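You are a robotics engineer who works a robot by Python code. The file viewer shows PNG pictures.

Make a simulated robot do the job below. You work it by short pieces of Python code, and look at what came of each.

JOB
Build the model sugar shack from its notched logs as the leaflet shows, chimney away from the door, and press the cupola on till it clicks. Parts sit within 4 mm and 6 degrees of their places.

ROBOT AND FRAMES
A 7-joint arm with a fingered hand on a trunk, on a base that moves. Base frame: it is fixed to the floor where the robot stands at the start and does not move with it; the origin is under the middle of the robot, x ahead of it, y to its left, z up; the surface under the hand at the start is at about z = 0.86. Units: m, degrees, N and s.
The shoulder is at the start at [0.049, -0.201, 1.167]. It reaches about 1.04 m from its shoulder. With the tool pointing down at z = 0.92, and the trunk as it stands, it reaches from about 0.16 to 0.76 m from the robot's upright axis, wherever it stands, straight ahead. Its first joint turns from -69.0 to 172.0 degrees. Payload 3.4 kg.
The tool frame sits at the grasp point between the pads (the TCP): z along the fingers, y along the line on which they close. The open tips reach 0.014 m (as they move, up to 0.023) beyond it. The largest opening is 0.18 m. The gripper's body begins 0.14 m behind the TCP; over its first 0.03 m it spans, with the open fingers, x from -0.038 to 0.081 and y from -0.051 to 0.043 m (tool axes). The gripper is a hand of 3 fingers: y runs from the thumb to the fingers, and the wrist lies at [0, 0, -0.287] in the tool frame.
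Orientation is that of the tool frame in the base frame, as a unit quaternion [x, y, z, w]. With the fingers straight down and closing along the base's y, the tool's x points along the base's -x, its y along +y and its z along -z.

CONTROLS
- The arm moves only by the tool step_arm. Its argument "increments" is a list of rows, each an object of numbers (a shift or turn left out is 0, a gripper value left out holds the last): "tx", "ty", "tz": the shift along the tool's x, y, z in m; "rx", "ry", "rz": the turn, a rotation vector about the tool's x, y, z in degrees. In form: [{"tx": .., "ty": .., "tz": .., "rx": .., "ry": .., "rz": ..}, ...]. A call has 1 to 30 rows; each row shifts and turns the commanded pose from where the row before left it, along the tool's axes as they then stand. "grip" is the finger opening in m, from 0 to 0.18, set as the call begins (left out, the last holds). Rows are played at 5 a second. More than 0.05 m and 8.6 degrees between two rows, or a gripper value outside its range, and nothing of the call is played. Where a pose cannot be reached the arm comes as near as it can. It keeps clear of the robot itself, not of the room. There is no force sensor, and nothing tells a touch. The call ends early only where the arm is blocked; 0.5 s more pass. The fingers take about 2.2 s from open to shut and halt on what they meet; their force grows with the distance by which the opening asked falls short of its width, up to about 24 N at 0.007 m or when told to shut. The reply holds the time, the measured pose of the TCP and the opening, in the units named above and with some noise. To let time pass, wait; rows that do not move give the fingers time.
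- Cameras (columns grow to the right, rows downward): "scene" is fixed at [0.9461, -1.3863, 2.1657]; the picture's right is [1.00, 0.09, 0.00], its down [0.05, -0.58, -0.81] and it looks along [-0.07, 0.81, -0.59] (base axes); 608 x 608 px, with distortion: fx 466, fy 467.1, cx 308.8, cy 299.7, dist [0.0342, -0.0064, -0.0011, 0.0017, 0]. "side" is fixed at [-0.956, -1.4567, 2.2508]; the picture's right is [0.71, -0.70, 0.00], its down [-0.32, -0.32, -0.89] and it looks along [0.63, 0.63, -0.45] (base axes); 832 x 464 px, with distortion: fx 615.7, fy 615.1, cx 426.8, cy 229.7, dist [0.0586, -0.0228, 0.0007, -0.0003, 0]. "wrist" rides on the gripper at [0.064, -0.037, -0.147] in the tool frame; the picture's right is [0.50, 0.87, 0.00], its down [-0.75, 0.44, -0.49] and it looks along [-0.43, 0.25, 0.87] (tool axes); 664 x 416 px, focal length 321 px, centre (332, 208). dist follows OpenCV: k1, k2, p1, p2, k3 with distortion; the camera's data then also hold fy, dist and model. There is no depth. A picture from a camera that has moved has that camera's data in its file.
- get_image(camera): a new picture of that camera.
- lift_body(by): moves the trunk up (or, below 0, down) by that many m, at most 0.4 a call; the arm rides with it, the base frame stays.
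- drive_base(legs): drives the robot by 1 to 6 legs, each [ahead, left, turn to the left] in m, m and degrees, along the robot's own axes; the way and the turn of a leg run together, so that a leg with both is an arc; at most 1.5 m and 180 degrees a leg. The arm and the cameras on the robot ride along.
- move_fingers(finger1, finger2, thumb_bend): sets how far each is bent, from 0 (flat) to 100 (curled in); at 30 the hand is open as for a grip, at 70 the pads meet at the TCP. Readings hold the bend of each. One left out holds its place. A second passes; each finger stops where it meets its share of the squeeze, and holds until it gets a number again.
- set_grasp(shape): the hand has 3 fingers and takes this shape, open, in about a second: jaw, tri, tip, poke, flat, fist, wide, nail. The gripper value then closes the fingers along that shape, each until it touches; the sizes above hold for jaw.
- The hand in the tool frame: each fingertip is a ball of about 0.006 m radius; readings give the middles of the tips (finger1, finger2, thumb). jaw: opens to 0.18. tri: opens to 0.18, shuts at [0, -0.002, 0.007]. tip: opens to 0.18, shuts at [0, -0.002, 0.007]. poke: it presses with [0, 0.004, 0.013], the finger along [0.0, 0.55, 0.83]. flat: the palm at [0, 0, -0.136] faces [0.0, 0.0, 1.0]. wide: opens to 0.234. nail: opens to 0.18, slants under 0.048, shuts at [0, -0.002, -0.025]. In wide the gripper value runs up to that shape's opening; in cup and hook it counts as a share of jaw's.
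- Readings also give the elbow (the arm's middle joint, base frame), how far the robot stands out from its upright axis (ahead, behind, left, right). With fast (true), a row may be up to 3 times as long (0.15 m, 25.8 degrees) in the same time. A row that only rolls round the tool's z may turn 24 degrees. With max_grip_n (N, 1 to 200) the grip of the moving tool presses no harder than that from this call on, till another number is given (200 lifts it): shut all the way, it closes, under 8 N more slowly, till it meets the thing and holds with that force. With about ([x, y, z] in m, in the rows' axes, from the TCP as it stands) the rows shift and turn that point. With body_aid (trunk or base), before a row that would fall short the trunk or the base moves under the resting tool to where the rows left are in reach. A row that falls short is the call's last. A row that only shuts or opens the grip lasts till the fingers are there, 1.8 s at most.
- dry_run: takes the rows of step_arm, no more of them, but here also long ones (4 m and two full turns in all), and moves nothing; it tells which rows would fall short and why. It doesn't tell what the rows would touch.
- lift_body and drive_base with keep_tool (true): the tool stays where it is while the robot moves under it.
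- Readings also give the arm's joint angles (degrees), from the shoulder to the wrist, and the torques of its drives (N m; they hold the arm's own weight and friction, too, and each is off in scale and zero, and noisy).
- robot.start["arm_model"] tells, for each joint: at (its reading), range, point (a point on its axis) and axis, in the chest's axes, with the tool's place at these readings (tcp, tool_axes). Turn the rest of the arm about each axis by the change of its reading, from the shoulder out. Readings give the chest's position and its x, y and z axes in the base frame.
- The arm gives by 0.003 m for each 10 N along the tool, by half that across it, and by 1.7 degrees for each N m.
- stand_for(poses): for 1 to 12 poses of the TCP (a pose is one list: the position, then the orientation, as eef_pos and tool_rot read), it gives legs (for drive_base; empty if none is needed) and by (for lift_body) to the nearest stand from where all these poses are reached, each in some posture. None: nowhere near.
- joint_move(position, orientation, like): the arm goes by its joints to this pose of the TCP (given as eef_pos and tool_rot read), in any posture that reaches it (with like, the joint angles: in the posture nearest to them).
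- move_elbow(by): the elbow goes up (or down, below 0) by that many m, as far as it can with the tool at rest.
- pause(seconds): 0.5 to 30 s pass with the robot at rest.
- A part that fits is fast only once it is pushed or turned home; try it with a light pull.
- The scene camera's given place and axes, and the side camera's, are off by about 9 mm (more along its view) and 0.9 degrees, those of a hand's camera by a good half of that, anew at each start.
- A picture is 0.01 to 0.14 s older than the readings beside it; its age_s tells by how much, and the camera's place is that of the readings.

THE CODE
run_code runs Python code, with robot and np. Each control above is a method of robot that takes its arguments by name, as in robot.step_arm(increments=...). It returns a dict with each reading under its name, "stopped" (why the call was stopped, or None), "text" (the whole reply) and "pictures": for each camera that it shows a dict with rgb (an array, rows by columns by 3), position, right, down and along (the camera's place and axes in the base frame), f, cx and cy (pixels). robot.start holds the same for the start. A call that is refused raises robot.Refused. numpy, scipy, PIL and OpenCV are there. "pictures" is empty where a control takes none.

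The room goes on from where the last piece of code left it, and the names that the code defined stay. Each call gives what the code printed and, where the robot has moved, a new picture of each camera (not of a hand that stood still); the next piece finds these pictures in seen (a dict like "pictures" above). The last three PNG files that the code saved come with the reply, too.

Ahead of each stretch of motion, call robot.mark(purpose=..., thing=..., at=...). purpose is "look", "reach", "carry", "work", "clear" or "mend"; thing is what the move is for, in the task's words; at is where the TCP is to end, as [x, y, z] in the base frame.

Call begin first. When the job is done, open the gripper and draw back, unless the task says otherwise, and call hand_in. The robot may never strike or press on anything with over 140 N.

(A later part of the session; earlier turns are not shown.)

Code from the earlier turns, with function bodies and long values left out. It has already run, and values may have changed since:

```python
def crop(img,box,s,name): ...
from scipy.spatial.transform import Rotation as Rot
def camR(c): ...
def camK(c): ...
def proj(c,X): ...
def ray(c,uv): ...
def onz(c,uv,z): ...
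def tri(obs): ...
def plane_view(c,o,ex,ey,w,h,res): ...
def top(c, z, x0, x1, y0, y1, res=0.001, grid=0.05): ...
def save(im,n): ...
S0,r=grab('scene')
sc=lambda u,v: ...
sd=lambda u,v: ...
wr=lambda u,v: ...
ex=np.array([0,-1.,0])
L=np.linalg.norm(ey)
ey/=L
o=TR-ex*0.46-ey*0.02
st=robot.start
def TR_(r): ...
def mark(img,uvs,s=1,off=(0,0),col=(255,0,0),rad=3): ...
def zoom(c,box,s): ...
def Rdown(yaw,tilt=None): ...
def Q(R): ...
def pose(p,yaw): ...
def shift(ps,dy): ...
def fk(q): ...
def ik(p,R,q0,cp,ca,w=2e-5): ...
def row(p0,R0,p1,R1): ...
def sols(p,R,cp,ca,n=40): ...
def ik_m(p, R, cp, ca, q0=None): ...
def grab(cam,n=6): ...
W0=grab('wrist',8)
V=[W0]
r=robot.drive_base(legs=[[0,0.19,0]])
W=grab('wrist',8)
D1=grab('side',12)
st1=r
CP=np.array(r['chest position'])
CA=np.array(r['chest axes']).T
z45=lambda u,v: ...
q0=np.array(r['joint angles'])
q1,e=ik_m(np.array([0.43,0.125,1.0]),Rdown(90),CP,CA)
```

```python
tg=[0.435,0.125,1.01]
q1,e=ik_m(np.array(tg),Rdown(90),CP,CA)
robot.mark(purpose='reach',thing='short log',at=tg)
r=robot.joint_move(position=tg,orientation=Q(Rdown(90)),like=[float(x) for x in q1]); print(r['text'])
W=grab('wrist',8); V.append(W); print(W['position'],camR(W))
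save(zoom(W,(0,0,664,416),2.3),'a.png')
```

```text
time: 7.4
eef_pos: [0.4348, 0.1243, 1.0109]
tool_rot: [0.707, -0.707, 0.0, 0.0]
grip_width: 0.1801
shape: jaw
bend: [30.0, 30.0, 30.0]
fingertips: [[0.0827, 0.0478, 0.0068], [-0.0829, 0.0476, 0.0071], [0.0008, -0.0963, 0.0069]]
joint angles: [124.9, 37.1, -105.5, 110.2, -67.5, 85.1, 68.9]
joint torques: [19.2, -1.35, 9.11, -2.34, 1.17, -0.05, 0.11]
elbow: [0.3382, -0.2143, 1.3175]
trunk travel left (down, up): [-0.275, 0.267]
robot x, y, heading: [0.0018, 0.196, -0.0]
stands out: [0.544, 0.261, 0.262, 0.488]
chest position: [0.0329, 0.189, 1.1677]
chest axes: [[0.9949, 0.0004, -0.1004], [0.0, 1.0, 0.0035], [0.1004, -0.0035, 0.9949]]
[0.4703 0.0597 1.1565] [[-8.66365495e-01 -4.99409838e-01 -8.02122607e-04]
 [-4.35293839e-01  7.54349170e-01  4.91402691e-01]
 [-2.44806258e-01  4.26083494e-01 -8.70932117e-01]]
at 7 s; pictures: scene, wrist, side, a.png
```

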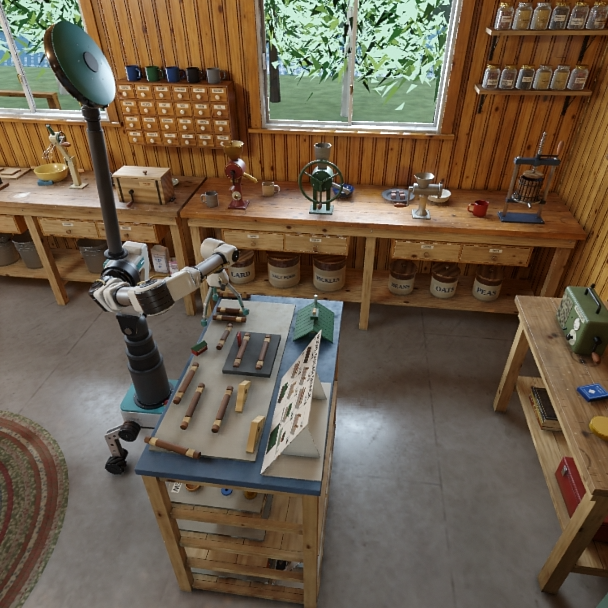

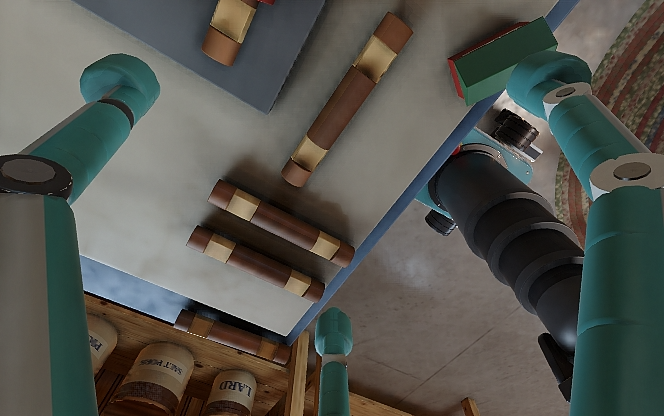

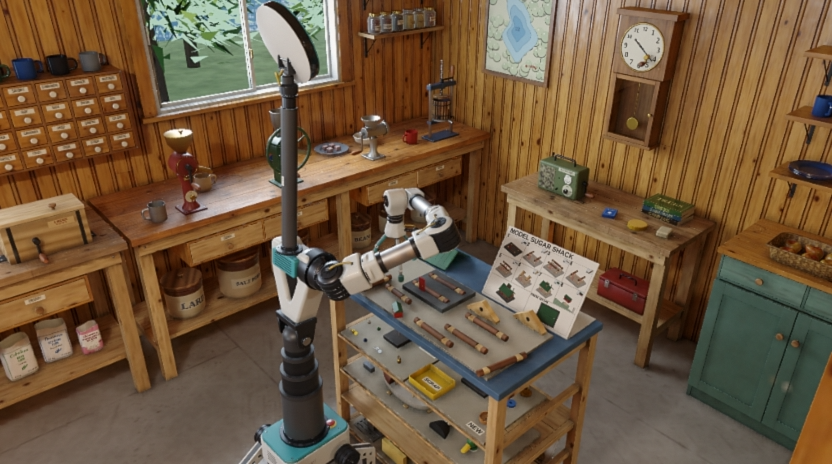

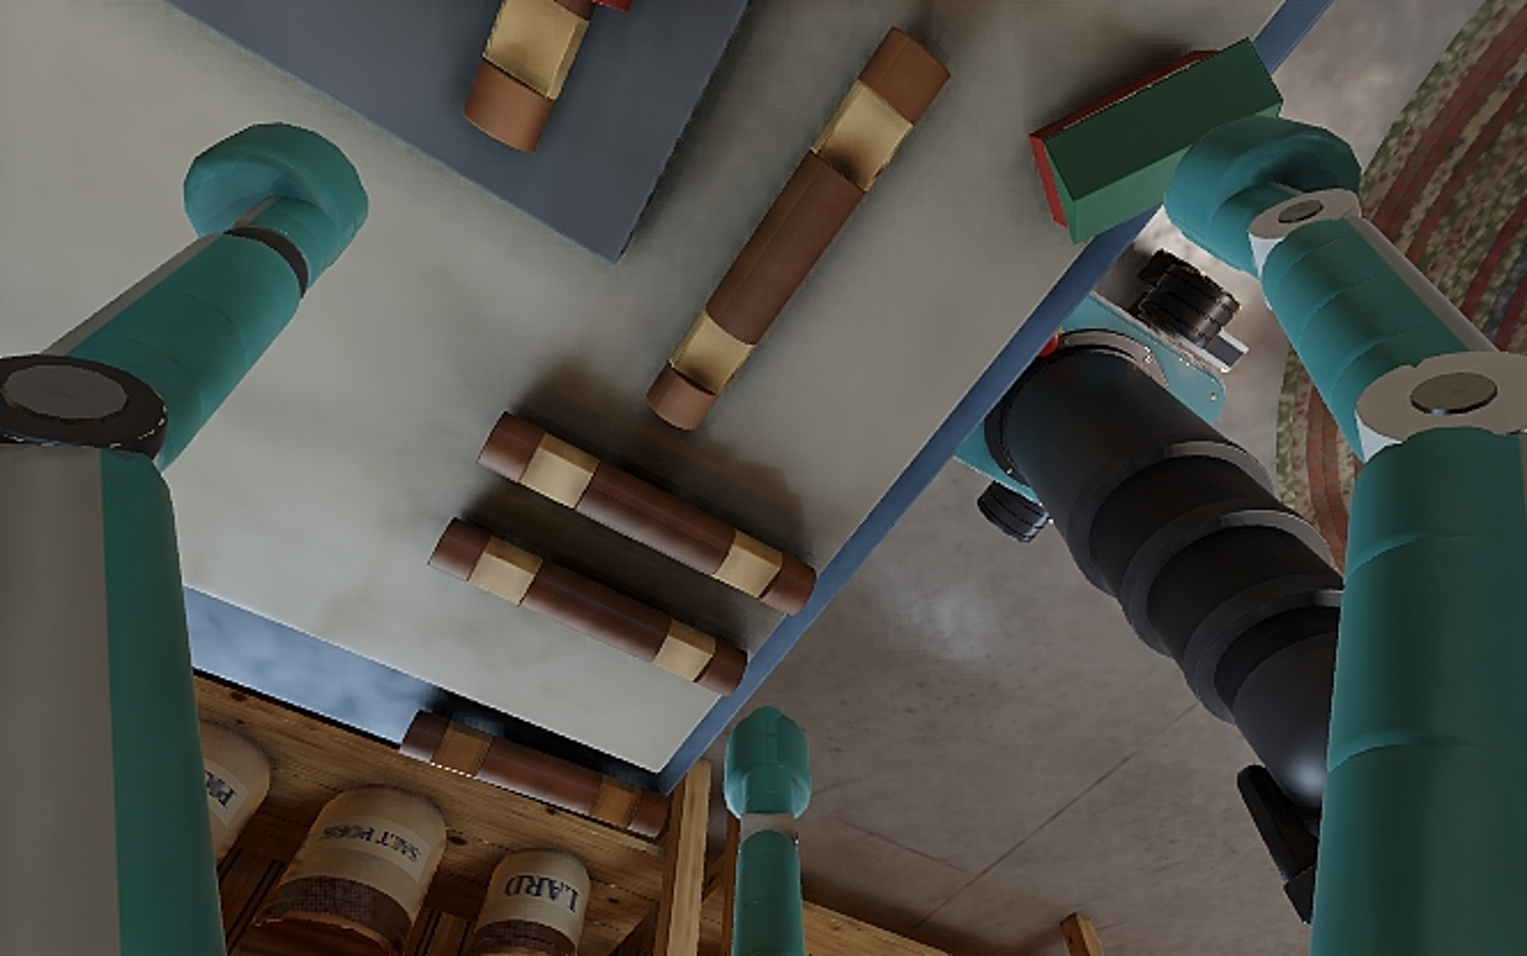

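```python
def gam(im,g=0.7): return (255*(im/255.)**g).astype(np.uint8)
save(gam(zoom(V[2],(190,0,430,200),6)),'a.png')
save(gam(zoom(V[2],(160,160,370,380),6)),'b.png')
S2=grab('scene',12)
save(gam(np.vstack([zoom(S0,(205,283,265,328),14),zoom(S2,(205,283,265,328),14)])),'c.png')
```

```text
at 7 s; pictures: a.png, b.png, c.png
```

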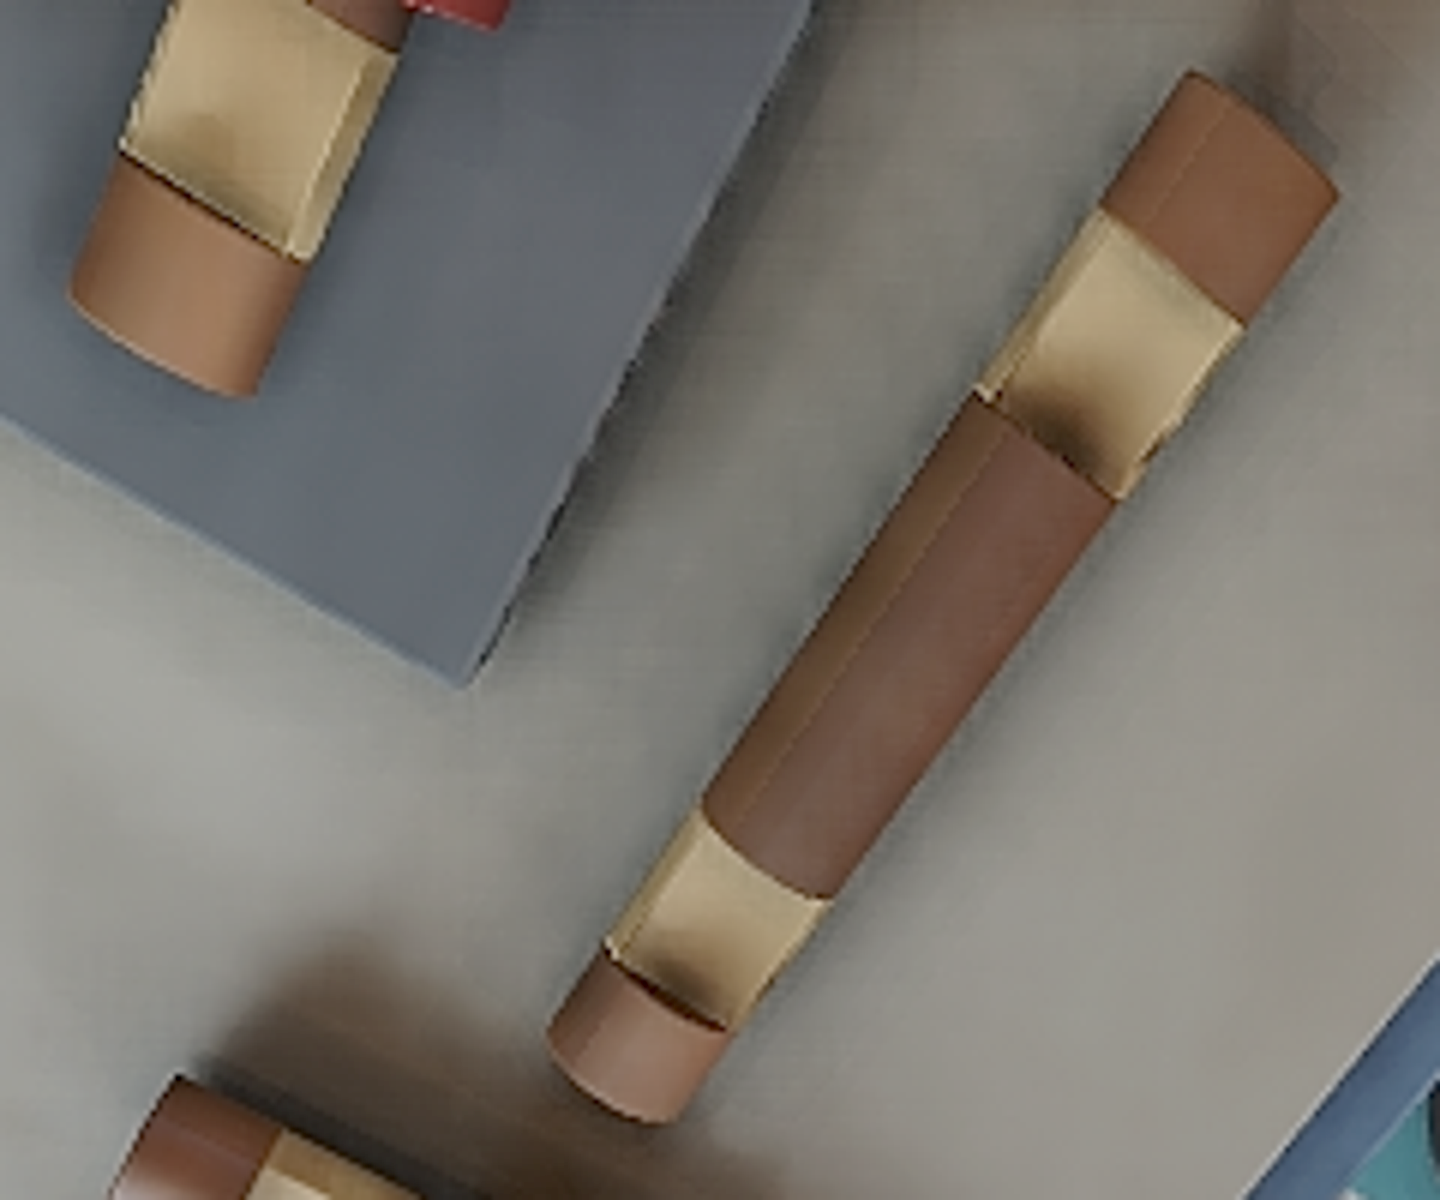

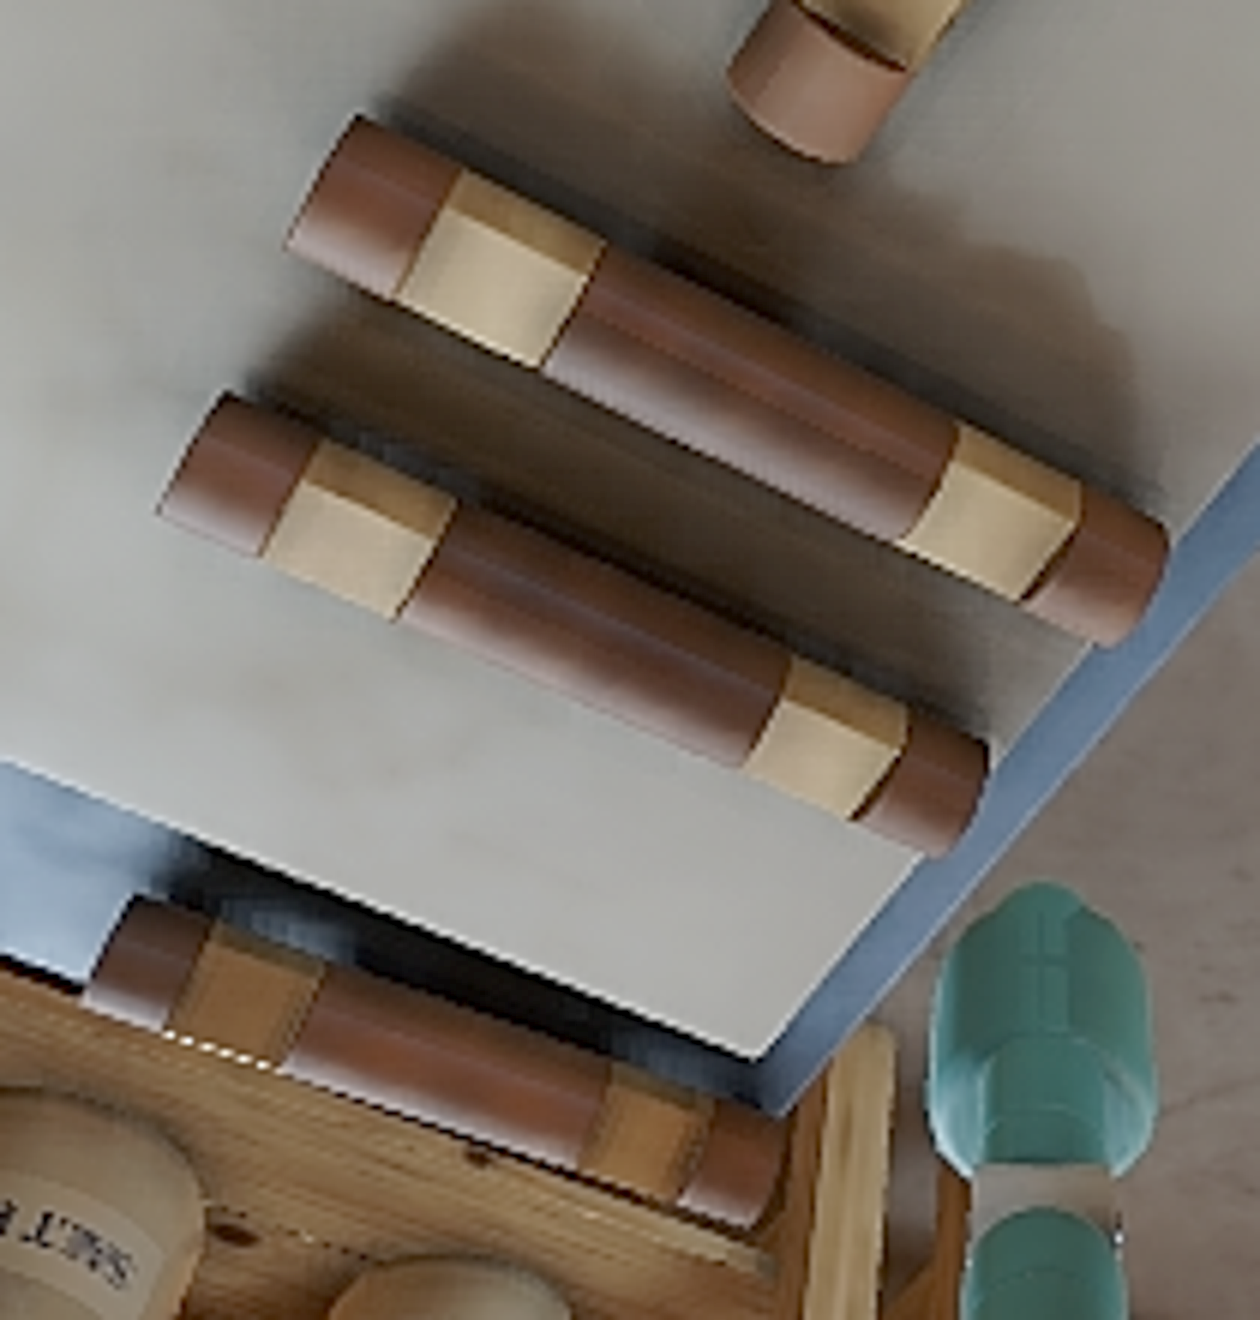

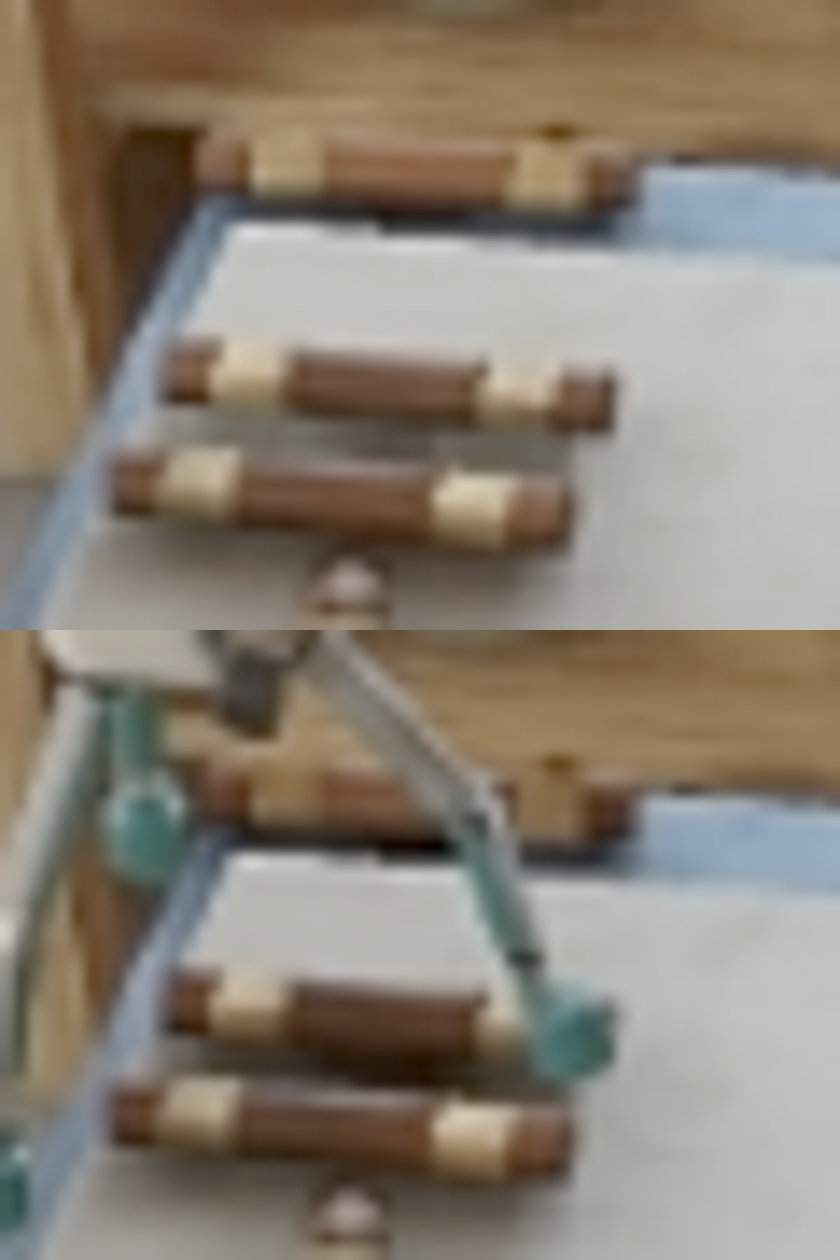

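```python
st2=r
p,R=TR_(r); 
# nominal camera-in-tool
def cam_in_tool(c,r):
    p,R=TR_(r); return R.T@(c['position']-p), camR(c)@R
for c,rr in [(V[0],st),(V[1],st1),(V[2],st2)]:
    a,b=cam_in_tool(c,rr); print(np.round(a,4),np.round(b,4).tolist())
tips=np.array(r['fingertips'])@R.T+p
ims=[]
for box in [(70,40,180,150),(280,280,390,390),(495,40,605,150)]:
    row_=[]
    for c in (V[2],V[1]):
        im=gam(zoom(c,box,5.5))
        for t in tips:
            dep=(t-V[2]['position'])@V[2]['along']; mark(im,proj(V[2],t),5.5,box[:2],rad=int(0.006/dep*321*5.5))
        row_.append(im)
    ims.append(np.vstack(row_))
save(np.hstack(ims),'a.png')
```

```text
[ 0.0642 -0.0371 -0.1477] [[0.5009, 0.8655, 0.0012], [-0.7521, 0.436, -0.4943], [-0.4283, 0.2466, 0.8693]]
[ 0.065  -0.036  -0.1471] [[0.4993, 0.8664, 0.0008], [-0.7538, 0.4349, -0.4926], [-0.4271, 0.2453, 0.8703]]
[ 0.0646 -0.0355 -0.1456] [[0.4994, 0.8664, 0.0008], [-0.7543, 0.4353, -0.4914], [-0.4261, 0.2448, 0.8709]]
at 7 s; pictures: a.png
```

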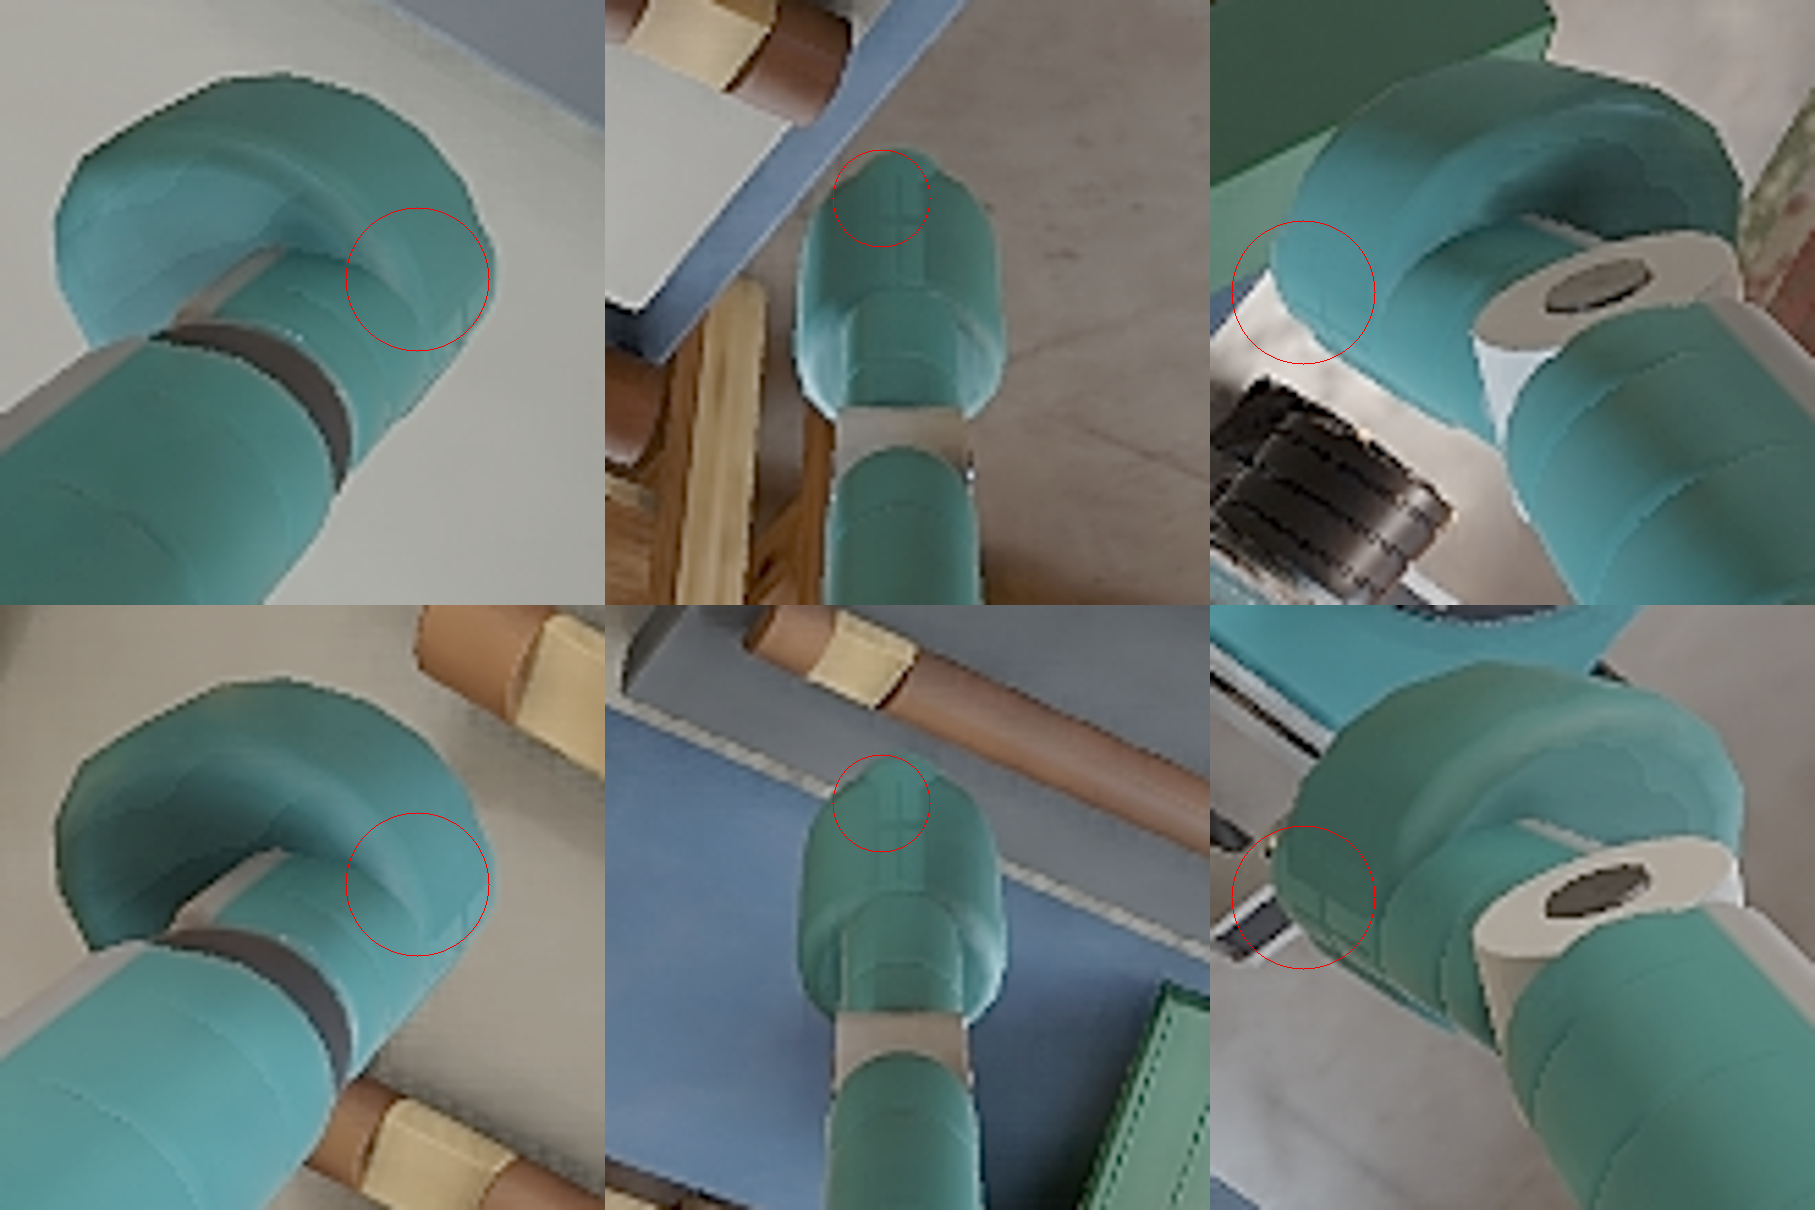

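```python
src='''
import numpy as np, cv2
from scipy.spatial.transform import Rotation as Rot
from scipy.optimize import least_squares
from scipy.ndimage import map_coordinates
from scipy.spatial import ConvexHull
NOMP=np.array([0.0643,-0.0366,-0.147])
NOMR=Rot.from_matrix(np.array([[0.5,0.866,0.0008],[-0.7542,0.4355,-0.4914],[-0.4259,0.2451,0.871]])).as_matrix()
def cR(c): return np.array([c['right'],c['down'],c['along']],float)
def tool_of(c):
    R=cR(c).T@NOMR
    return np.array(c['position'])-R@NOMP, R
def rv(v): return Rot.from_rotvec(np.radians(v)).as_matrix()
def poseR(p): return Rot.from_euler('ZYX',p[3:6],degrees=True).as_matrix()
# ---------- shapes: return samples (P, P+tangent) and primitives
def seg(a,b,n):
    a=np.array(a,float);b=np.array(b,float);t=((np.arange(n)+1)/(n+1))[:,None]
    return a+(b-a)*t, np.tile((b-a)/np.linalg.norm(b-a),(n,1))
def boxp(x0,x1,y0,y1,z0,z1):
    return ('poly',np.array([[1,0,0],[-1,0,0],[0,1,0],[0,-1,0],[0,0,1],[0,0,-1.]]),np.array([x1,-x0,y1,-y0,z1,-z0]))
def hullp(Vs):
    h=ConvexHull(Vs); return ('poly',h.equations[:,:3],-h.equations[:,3])
def log_shape(D,kind,cl):
    R,nw,w,h=D['R'],D['nw'],D['w'],D['h']; s=D['sL'] if kind=='long' else D['sS']; e=s+D['ov']
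    a,b=s-nw,s+nw
    S=[]
    d=np.hypot(cl[1],cl[2]); ph=np.arctan2(cl[2],cl[1]); al=np.arccos(min(1,R/d))
    for th in (ph+al,ph-al):
        y,z=R*np.cos(th),R*np.sin(th)
        S+= [seg([-a,y,z],[a,y,z],14 if kind=='long' else 9),seg([b,y,z],[e,y,z],3),seg([-b,y,z],[-e,y,z],3)]
    th=np.arange(24)*np.pi/12+np.pi/24
    for x in (-e,-b,-a,a,b,e):
        S.append((np.c_[np.full(24,x),R*np.cos(th),R*np.sin(th)],np.c_[np.zeros(24),-np.sin(th),np.cos(th)]))
    for sg in (-1,1):
        for y in (-w,w):
            for z in (-h,h): S.append(seg([sg*a,y,z],[sg*b,y,z],5))
        for x in (a,b):
            for z in (-h,h): S.append(seg([sg*x,-w,z],[sg*x,w,z],5))
    prims=[('cyl',-a,a,R),('cyl',b,e,R),('cyl',-e,-b,R),boxp(-e,e,-w,w,-h,h)]
    return np.vstack([k[0] for k in S]),np.vstack([k[1] for k in S]),prims
def box_edges(x0,x1,y0,y1,z0,z1,n=(10,10,2)):
    S=[]
    for y in (y0,y1):
        for z in (z0,z1): S.append(seg([x0,y,z],[x1,y,z],n[0]))
    for x in (x0,x1):
        for z in (z0,z1): S.append(seg([x,y0,z],[x,y1,z],n[1]))
        for y in (y0,y1): S.append(seg([x,y,z0],[x,y,z1],n[2]))
    return S
def pack(S,prims): return np.vstack([k[0] for k in S]),np.vstack([k[1] for k in S]),prims
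def plate_shape(D,kind,cl):
    b=(-D['pl'],D['pl'],-D['pw'],D['pw'],-D['pt'],0)
    return pack(box_edges(*b,n=(20,16,2)),[boxp(*b)])
def door_shape(D,kind,cl):
    b=(-D['dl'],D['dl'],-D['dw'],D['dw'],0,D['dh'])
    return pack(box_edges(*b,n=(6,1,8)),[boxp(*b)])
SH={'long':log_shape,'short':log_shape,'plate':plate_shape,'door':door_shape}
def occl(P,c,prims,eps=4e-4):
    d=c-P; L=np.linalg.norm(d,axis=1); d=d/L[:,None]; out=np.zeros(len(P),bool)
    for pr in prims:
        t0=np.zeros(len(P)); t1=L.copy()
        if pr[0]=='cyl':
            _,x0,x1,R=pr; R=R-eps
            A=d[:,1]**2+d[:,2]**2+1e-12; B=P[:,1]*d[:,1]+P[:,2]*d[:,2]; C=P[:,1]**2+P[:,2]**2-R*R
            q=B*B-A*C; ok=q>0; sq=np.sqrt(np.maximum(q,0))
            t0=np.maximum(t0,(-B-sq)/A); t1=np.where(ok,np.minimum(t1,(-B+sq)/A),-1)
            N=np.array([[1,0,0],[-1,0,0.]]); o=np.array([x1,-x0])
        else: N,o=pr[1],pr[2]
        num=(o-eps)[None]-P@N.T; den=d@N.T; den=np.where(np.abs(den)<1e-9,1e-9,den); t=num/den
        t1=np.minimum(t1,np.where(den>0,t,1e9).min(1)); t0=np.maximum(t0,np.where(den<0,t,-1e9).max(1))
        out|=t1>t0
    return out
'''
open('mfit.py','w').write(src); exec(src)
class Scene:
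    # X: dict of parameter arrays.  objects: name -> (kind, posefn(X,view)) ; views: list of dict(c, objs, hand)
    pass
def cam_of(v,X):
    c=dict(v['c'])
    if v['type']=='wrist':
        p,R=tool_of(v['c']); dv=X.get('v:'+v['id'],np.zeros(6))
        p=p+dv[:3]; R=rv(dv[3:])@R
        he=X['he']; c['position']=p+R@(NOMP+he[:3]); Rc=NOMR@rv(he[3:]).T@R.T
        c['tool']=(p,R)
    else:
        he=X['cam:'+v['type']]; c['position']=np.array(c['position'])+he[:3]; Rc=cR(c)@rv(he[3:]).T
    c['right'],c['down'],c['along']=Rc
    if v['type']=='wrist':
        c['cx']=c['cx']+X['ci'][0]; c['cy']=c['cy']+X['ci'][1]; c['f']=c['f']+X['ci'][2]
    else:
        c['cx']=c['cx']-0.5; c['cy']=c['cy']-0.5
    return c
def obj_pose(name,X,c):
    if name in DER: return DER[name](X,c)
    p=X[name]
    if name.startswith('H'):   # held: pose in the tool frame
        tp,tR=c['tool']; return tp+tR@p[:3], tR@poseR(p)
    return p[:3],poseR(p)
def dims(X): return {k[2:]:v[0] for k,v in X.items() if k.startswith('d:')}
def samples(name,X,c,D):
    p,R=obj_pose(name,X,c); cl=R.T@(c['position']-p)
    P_,T_,prims=SH[KIND[name]](D,KIND[name],cl)
    return P_@R.T+p,T_@R.T,prims,p,R
def finger_mask(rgb):
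    hsv=cv2.cvtColor(cv2.GaussianBlur(rgb,(0,0),1),cv2.COLOR_RGB2HSV)
    m=((hsv[...,0]>76)&(hsv[...,0]<100)&(hsv[...,1]>70)).astype(np.uint8)
    m=cv2.morphologyEx(m,cv2.MORPH_OPEN,np.ones((3,3),np.uint8))
    return cv2.dilate(m,np.ones((7,7),np.uint8))>0
def mkview(c,id,objs,type='wrist',polys=()):
    im=cv2.cvtColor((255*(c['rgb']/255.)**0.8).astype(np.float32)/255,cv2.COLOR_RGB2Lab)
    im=cv2.GaussianBlur(im,(0,0),0.7)*np.array([1,1.5,1.5],np.float32)
    m=finger_mask(c['rgb']).astype(np.uint8)
    for pl in polys: cv2.fillPoly(m,[np.array(pl,np.int32)],1)
    v=dict(c=c,id=id,objs=list(objs),type=type,lab=im,mask=m>0); VW[id]=v; return v
def visible(v,X):
    c=cam_of(v,X); D=dims(X); Sm={n:samples(n,X,c,D) for n in v['objs']}; out={}
    H_,W_=v['mask'].shape
    for n,(P_,T_,_,_,_) in Sm.items():
        vis=((P_-c['position'])@c['along'])>0.03
        for m,(_,_,prims,p,R) in Sm.items(): vis&=~occl((P_-p)@R,R.T@(c['position']-p),prims)
        uv=proj(c,P_); t=proj(c,P_+T_*1e-3)-uv; tn=np.linalg.norm(t,axis=1); t/=tn[:,None]+1e-9
        vis&=(uv[:,0]>4)&(uv[:,0]<W_-5)&(uv[:,1]>4)&(uv[:,1]<H_-5)
        ii=np.where(vis)[0]; ii=ii[~v['mask'][uv[ii,1].round().astype(int),uv[ii,0].round().astype(int)]]
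        out[n]=(ii,uv[ii],np.c_[-t[ii,1],t[ii,0]])
    return out
def measure(v,X,rng_,objs=None,thr=1.5):
    M=[]; vis=visible(v,X)
    allu=np.vstack([k[1] for k in vis.values()]); alln=np.vstack([k[2] for k in vis.values()])
    for n,(ii,uv,nn) in vis.items():
        if len(ii)==0 or (objs is not None and n not in objs): continue
        s=np.arange(-rng_-1,rng_+1.01,0.25); tt=np.c_[nn[:,1],-nn[:,0]]; prof=0
        for o_ in (-1,0,1):
            pts=uv[:,None]+s[None,:,None]*nn[:,None]+o_*tt[:,None]
            prof=prof+np.stack([map_coordinates(v['lab'][...,k],[pts[...,1],pts[...,0]],order=1,mode='nearest') for k in range(3)],-1)/3
        g=np.linalg.norm(prof[:,4:]-prof[:,:-4],axis=2); sg=s[2:-2]
        pk=(g[:,1:-1]>=g[:,:-2])&(g[:,1:-1]>g[:,2:]); sc_=np.where(pk,g[:,1:-1]*np.exp(-0.5*(sg[1:-1]/(0.7*rng_))**2),0)
        j=sc_.argmax(1)+1; k=np.arange(len(ii)); gm=g[k,j]
        den=g[k,j-1]-2*gm+g[k,j+1]; off=sg[j]+0.25*0.5*(g[k,j-1]-g[k,j+1])/np.minimum(den,-1e-6)
        ok=(sc_.max(1)>0)&(gm>thr)
        if rng_<=2.5:  # drop samples that have a parallel model edge within 2.5 px
            dd=allu[None]-uv[:,None]; dn=np.abs((dd*nn[:,None]).sum(2)); dt=np.abs((dd*tt[:,None]).sum(2)); par=np.abs(nn@alln.T)>0.9
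            ok&=~((dn>0.7)&(dn<2.5)&(dt<2.5)&par).any(1)
        M.append((n,ii[ok],(uv+off[:,None]*nn)[ok],nn[ok],np.clip(gm[ok]/6,0.3,1)))
    return M
def fit(views,free,X,rngs=(6,4,2.5,2),prior={},pts=(),verbose=True,objs=None,extra=None):
    # free: name -> sigma array (0 = fixed); prior: name -> mean (default: the present value)
    keys=[(k,i,s) for k,sg in free.items() for i,s in enumerate(np.broadcast_to(sg,X[k].shape)) if s>0]
    mu=np.array([prior.get(k,X[k])[i] for k,i,s in keys],float); sig=np.array([s for k,i,s in keys])
    X={k:np.array(v,float) for k,v in X.items()}
    def setx(z):
        for (k,i,s),m,zz in zip(keys,mu,z): X[k][i]=m+s*zz
    z=np.array([(X[k][i]-m)/s for (k,i,s),m in zip(keys,mu)])
    for rg in rngs:
        MM=[(VW[v],measure(VW[v],X,rg,objs) if rg>0 else []) for v in views]
        cs=max(0.4,rg/5)
        def f(z,raw=False):
            setx(z); D=dims(X); res=[]; cams={}
            for v,M in MM:
                c=cams[v['id']]=cam_of(v,X)
                for n,ii,m,nn,w in M:
                    e=((proj(c,samples(n,X,c,D)[0][ii])-m)*nn).sum(1) if len(ii) else np.zeros(0)
                    res.append(e if raw else w*np.sign(e)*np.sqrt(np.log1p((e/cs)**2))*0.6*(1 if v['type']=='wrist' else 0.6))
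            if raw: return res
            for vid,fn,uv,sg in pts:
                c=cams.get(vid) or cam_of(VW[vid],X); res.append((proj(c,fn(X,c))[0]-uv)/sg)
            if extra: res.append(extra(X))
            return np.concatenate(res+[z])
        s=least_squares(f,z,max_nfev=12,diff_step=None,x_scale='jac'); z=s.x; setx(z)
    sd=np.sqrt(np.diag(np.linalg.inv(s.jac.T@s.jac)))*sig
    if verbose:
        e=f(z,True); j=0
        for v,M in MM:
            t=[]
            for n,ii,*_ in M: t.append('%s:%d/%.2f'%(n,len(ii),np.median(np.abs(e[j])) if len(ii) else 0)); j+=1
            if t: print(v['id'],' '.join(t))
        for k in free:
            sdv=np.zeros(X[k].shape)
            for (kk,i,_),q in zip(keys,sd):
                if kk==k: sdv[i]=q
            print(k,fmt(X[k]),'+-',fmt(sdv))
    return X
def fmt(a):
    a=np.array(a); 
    return '['+' '.join(('%.4f'%x if (i<3 or len(a)!=6) else '%.2f'%x) for i,x in enumerate(a))+']'
def show(vid,X,box=None,s=2.3,g=0.75):
    v=VW[vid]; H_,W_=v['mask'].shape; box=box or (0,0,W_,H_); im=gam(zoom(v['c'],box,s),g).copy()
    for n,(ii,uv,nn) in visible(v,X).items():
        for (u,w),(a,b) in zip(uv,nn):
            q=(np.array([u,w])-box[:2]+0.5)*s; t=np.array([b,-a])*2.5
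            cv2.line(im,tuple(np.round(q-t).astype(int)),tuple(np.round(q+t).astype(int)),(0,255,0),1)
    return im
VW={};KIND={};DER={}
X={'he':np.zeros(6),'ci':np.array([-0.5,-0.5,0.]),'cam:scene':np.zeros(6),'cam:side':np.zeros(6)}
for k,v_ in dict(R=0.012,nw=0.013,w=0.0108,h=0.006,sL=0.072,sS=0.044,ov=0.03,pl=0.12,pw=0.093,pt=0.016,dl=0.016,dw=0.002,dh=0.06).items(): X['d:'+k]=np.array([v_])
a6=lambda u,v:np.array([190+u/6-0.5,v/6-0.5]); b6=lambda u,v:np.array([160+u/6-0.5,160+v/6-0.5])
print(tri([(V[1],z45(940,664)),(V[2],a6(462,688))]))
print(tri([(V[1],z45(1003,308)),(V[2],wr(1068,200))]))
print(tri([(V[1],z45(1047,260)),(V[2],wr(1074,243))]))
print(tri([(V[1],z45(922,310)),(V[2],wr(1043,140))]))
print(tri([(V[1],z45(1162,772)),(V[2],b6(542,368))]))
```

```text
(array([0.48391148, 0.1407382 , 0.8930298 ]), [array([-1.4,  0.4]), array([1.4, 2.4])])
(array([0.36769226, 0.04594492, 0.91262277]), [array([-2. ,  0.4]), array([1. , 3.1])])
(array([0.35199457, 0.05467909, 0.90100792]), [array([-1.9,  0.3]), array([0.9, 2.7])])
(array([0.3818516 , 0.0353509 , 0.90075209]), [array([-1.8,  0.5]), array([1. , 2.9])])
(array([0.46322971, 0.21320113, 0.92535486]), [array([4.5, 0.5]), array([-1.9, -6.5])])
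at 7 s; pictures: none, as the robot has not moved
```

```python
def init_log(c,u1,u2,z,dz=0.006):
    A,B=onz(c,[u1,u2],z+dz); m=(A+B)/2; d=B-A
    print('notch spacing',np.linalg.norm(d))
    return np.array([m[0],m[1],z,np.degrees(np.arctan2(d[1],d[0])),0,0])
zl=0.884
X['S1']=init_log(V[2],a6(1118,350),a6(722,925),zl)
X['S2']=init_log(V[2],b6(995,530),b6(495,285),zl)
X['S3']=init_log(V[2],b6(825,755),b6(352,550),zl)
X['S4']=init_log(V[2],b6(650,1135),b6(245,1005),zl,0); X['S4'][5]=70
X['L1']=init_log(V[1],wr(680,135),wr(915,298),zl)
X['L2']=init_log(V[1],wr(410,135),wr(678,292),zl)
X['L3']=init_log(V[1],wr(345,328),wr(588,453),zl)
X['L4']=init_log(V[0],wr(675,85),wr(500,308),zl)
X['F']=init_log(V[1],z45(400,540),z45(762,712),zl+0.017)
X['B']=init_log(V[1],z45(255,720),z45(580,865),zl+0.017)
pc=onz(V[1],[z45(352,345),z45(62,747),z45(940,664),z45(598,978)],0.891); print(pc)
for k in X:
    if k[0] in 'SLFB': print(k,fmt(X[k]))
```

```text
notch spacing 0.09212731499288217
notch spacing 0.09232106655462662
notch spacing 0.09174672681607744
notch spacing 0.0891475766867315
notch spacing 0.1398571377485224
notch spacing 0.14047791602973328
notch spacing 0.13986474607874128
notch spacing 0.1416986031489085
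notch spacing 0.14392538913352926
notch spacing 0.13645355601708933
[[ 0.47598632 -0.09654353  0.891     ]
 [ 0.66656638 -0.10081427  0.891     ]
 [ 0.48315475  0.14407935  0.891     ]
 [ 0.67464597  0.13930334  0.891     ]]
S1 [0.4355 0.1068 0.8840 85.32 0.00 0.00]
S2 [0.4240 0.2331 0.8840 -1.35 0.00 0.00]
S3 [0.4258 0.2937 0.8840 -0.73 0.00 0.00]
S4 [0.4057 0.4181 0.8840 2.79 0.00 70.00]
L1 [0.3534 -0.1695 0.8840 86.73 0.00 0.00]
L2 [0.4136 -0.2774 0.8840 88.48 0.00 0.00]
L3 [0.5220 -0.2802 0.8840 87.84 0.00 0.00]
L4 [0.4018 -0.4567 0.8840 -13.45 0.00 0.00]
F [0.5208 0.0191 0.9010 89.79 0.00 0.00]
B [0.6099 0.0131 0.9010 88.56 0.00 0.00]
at 7 s; pictures: none, as the robot has not moved
```

```python
for k in ['S1','S2','S3','S4']: KIND[k]='short'
for k in ['L1','L2','L3','L4','F','B']: KIND[k]='long'
KIND['plate']='plate'; KIND['door']='door'
X['plate']=np.array([0.575,0.0215,0.891,88.6,0,0]); X['d:sL'][0]=0.070; X['d:sS'][0]=0.046; X['d:ov'][0]=0.03
X['d:sz']=np.array([0.011]); X['doff']=np.array([0.035,0.064,0.])
def on_plate(off,yaw=0):
    def f(X,c):
        R=poseR(X['plate']); return X['plate'][:3]+R@off(X), R@rv([0,0,yaw])
    return f
DER['F']=on_plate(lambda X:np.array([0,X['d:sS'][0],X['d:sz'][0]]))
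DER['B']=on_plate(lambda X:np.array([0,-X['d:sS'][0],X['d:sz'][0]]))
DER['door']=on_plate(lambda X:X['doff'])
LF=[(0,150),(45,150),(100,95),(135,120),(80,205),(100,416),(0,416)]; RF=[(664,150),(610,140),(575,80),(535,95),(590,205),(570,416),(664,416)]; MF=[(315,305),(355,305),(355,416),(315,416)]
mkview(V[0],'w0',['L1','L2','L3','L4','F','B','plate','door','S1'],polys=[LF,RF,MF])
mkview(V[1],'w1',['L1','L2','L3','L4','F','B','plate','door','S1','S2','S3'],polys=[LF,RF,MF])
mkview(V[2],'w2',['F','B','plate','door','S1','S2','S3','S4'],polys=[LF,RF,MF])
for k in ('w0','w1','w2'): X['v:'+k]=np.zeros(6)
for k,n in zip(('w0','w1','w2'),'abc'): save(show(k,X),n+'.png')
```

```text
at 7 s; pictures: a.png, b.png, c.png
```

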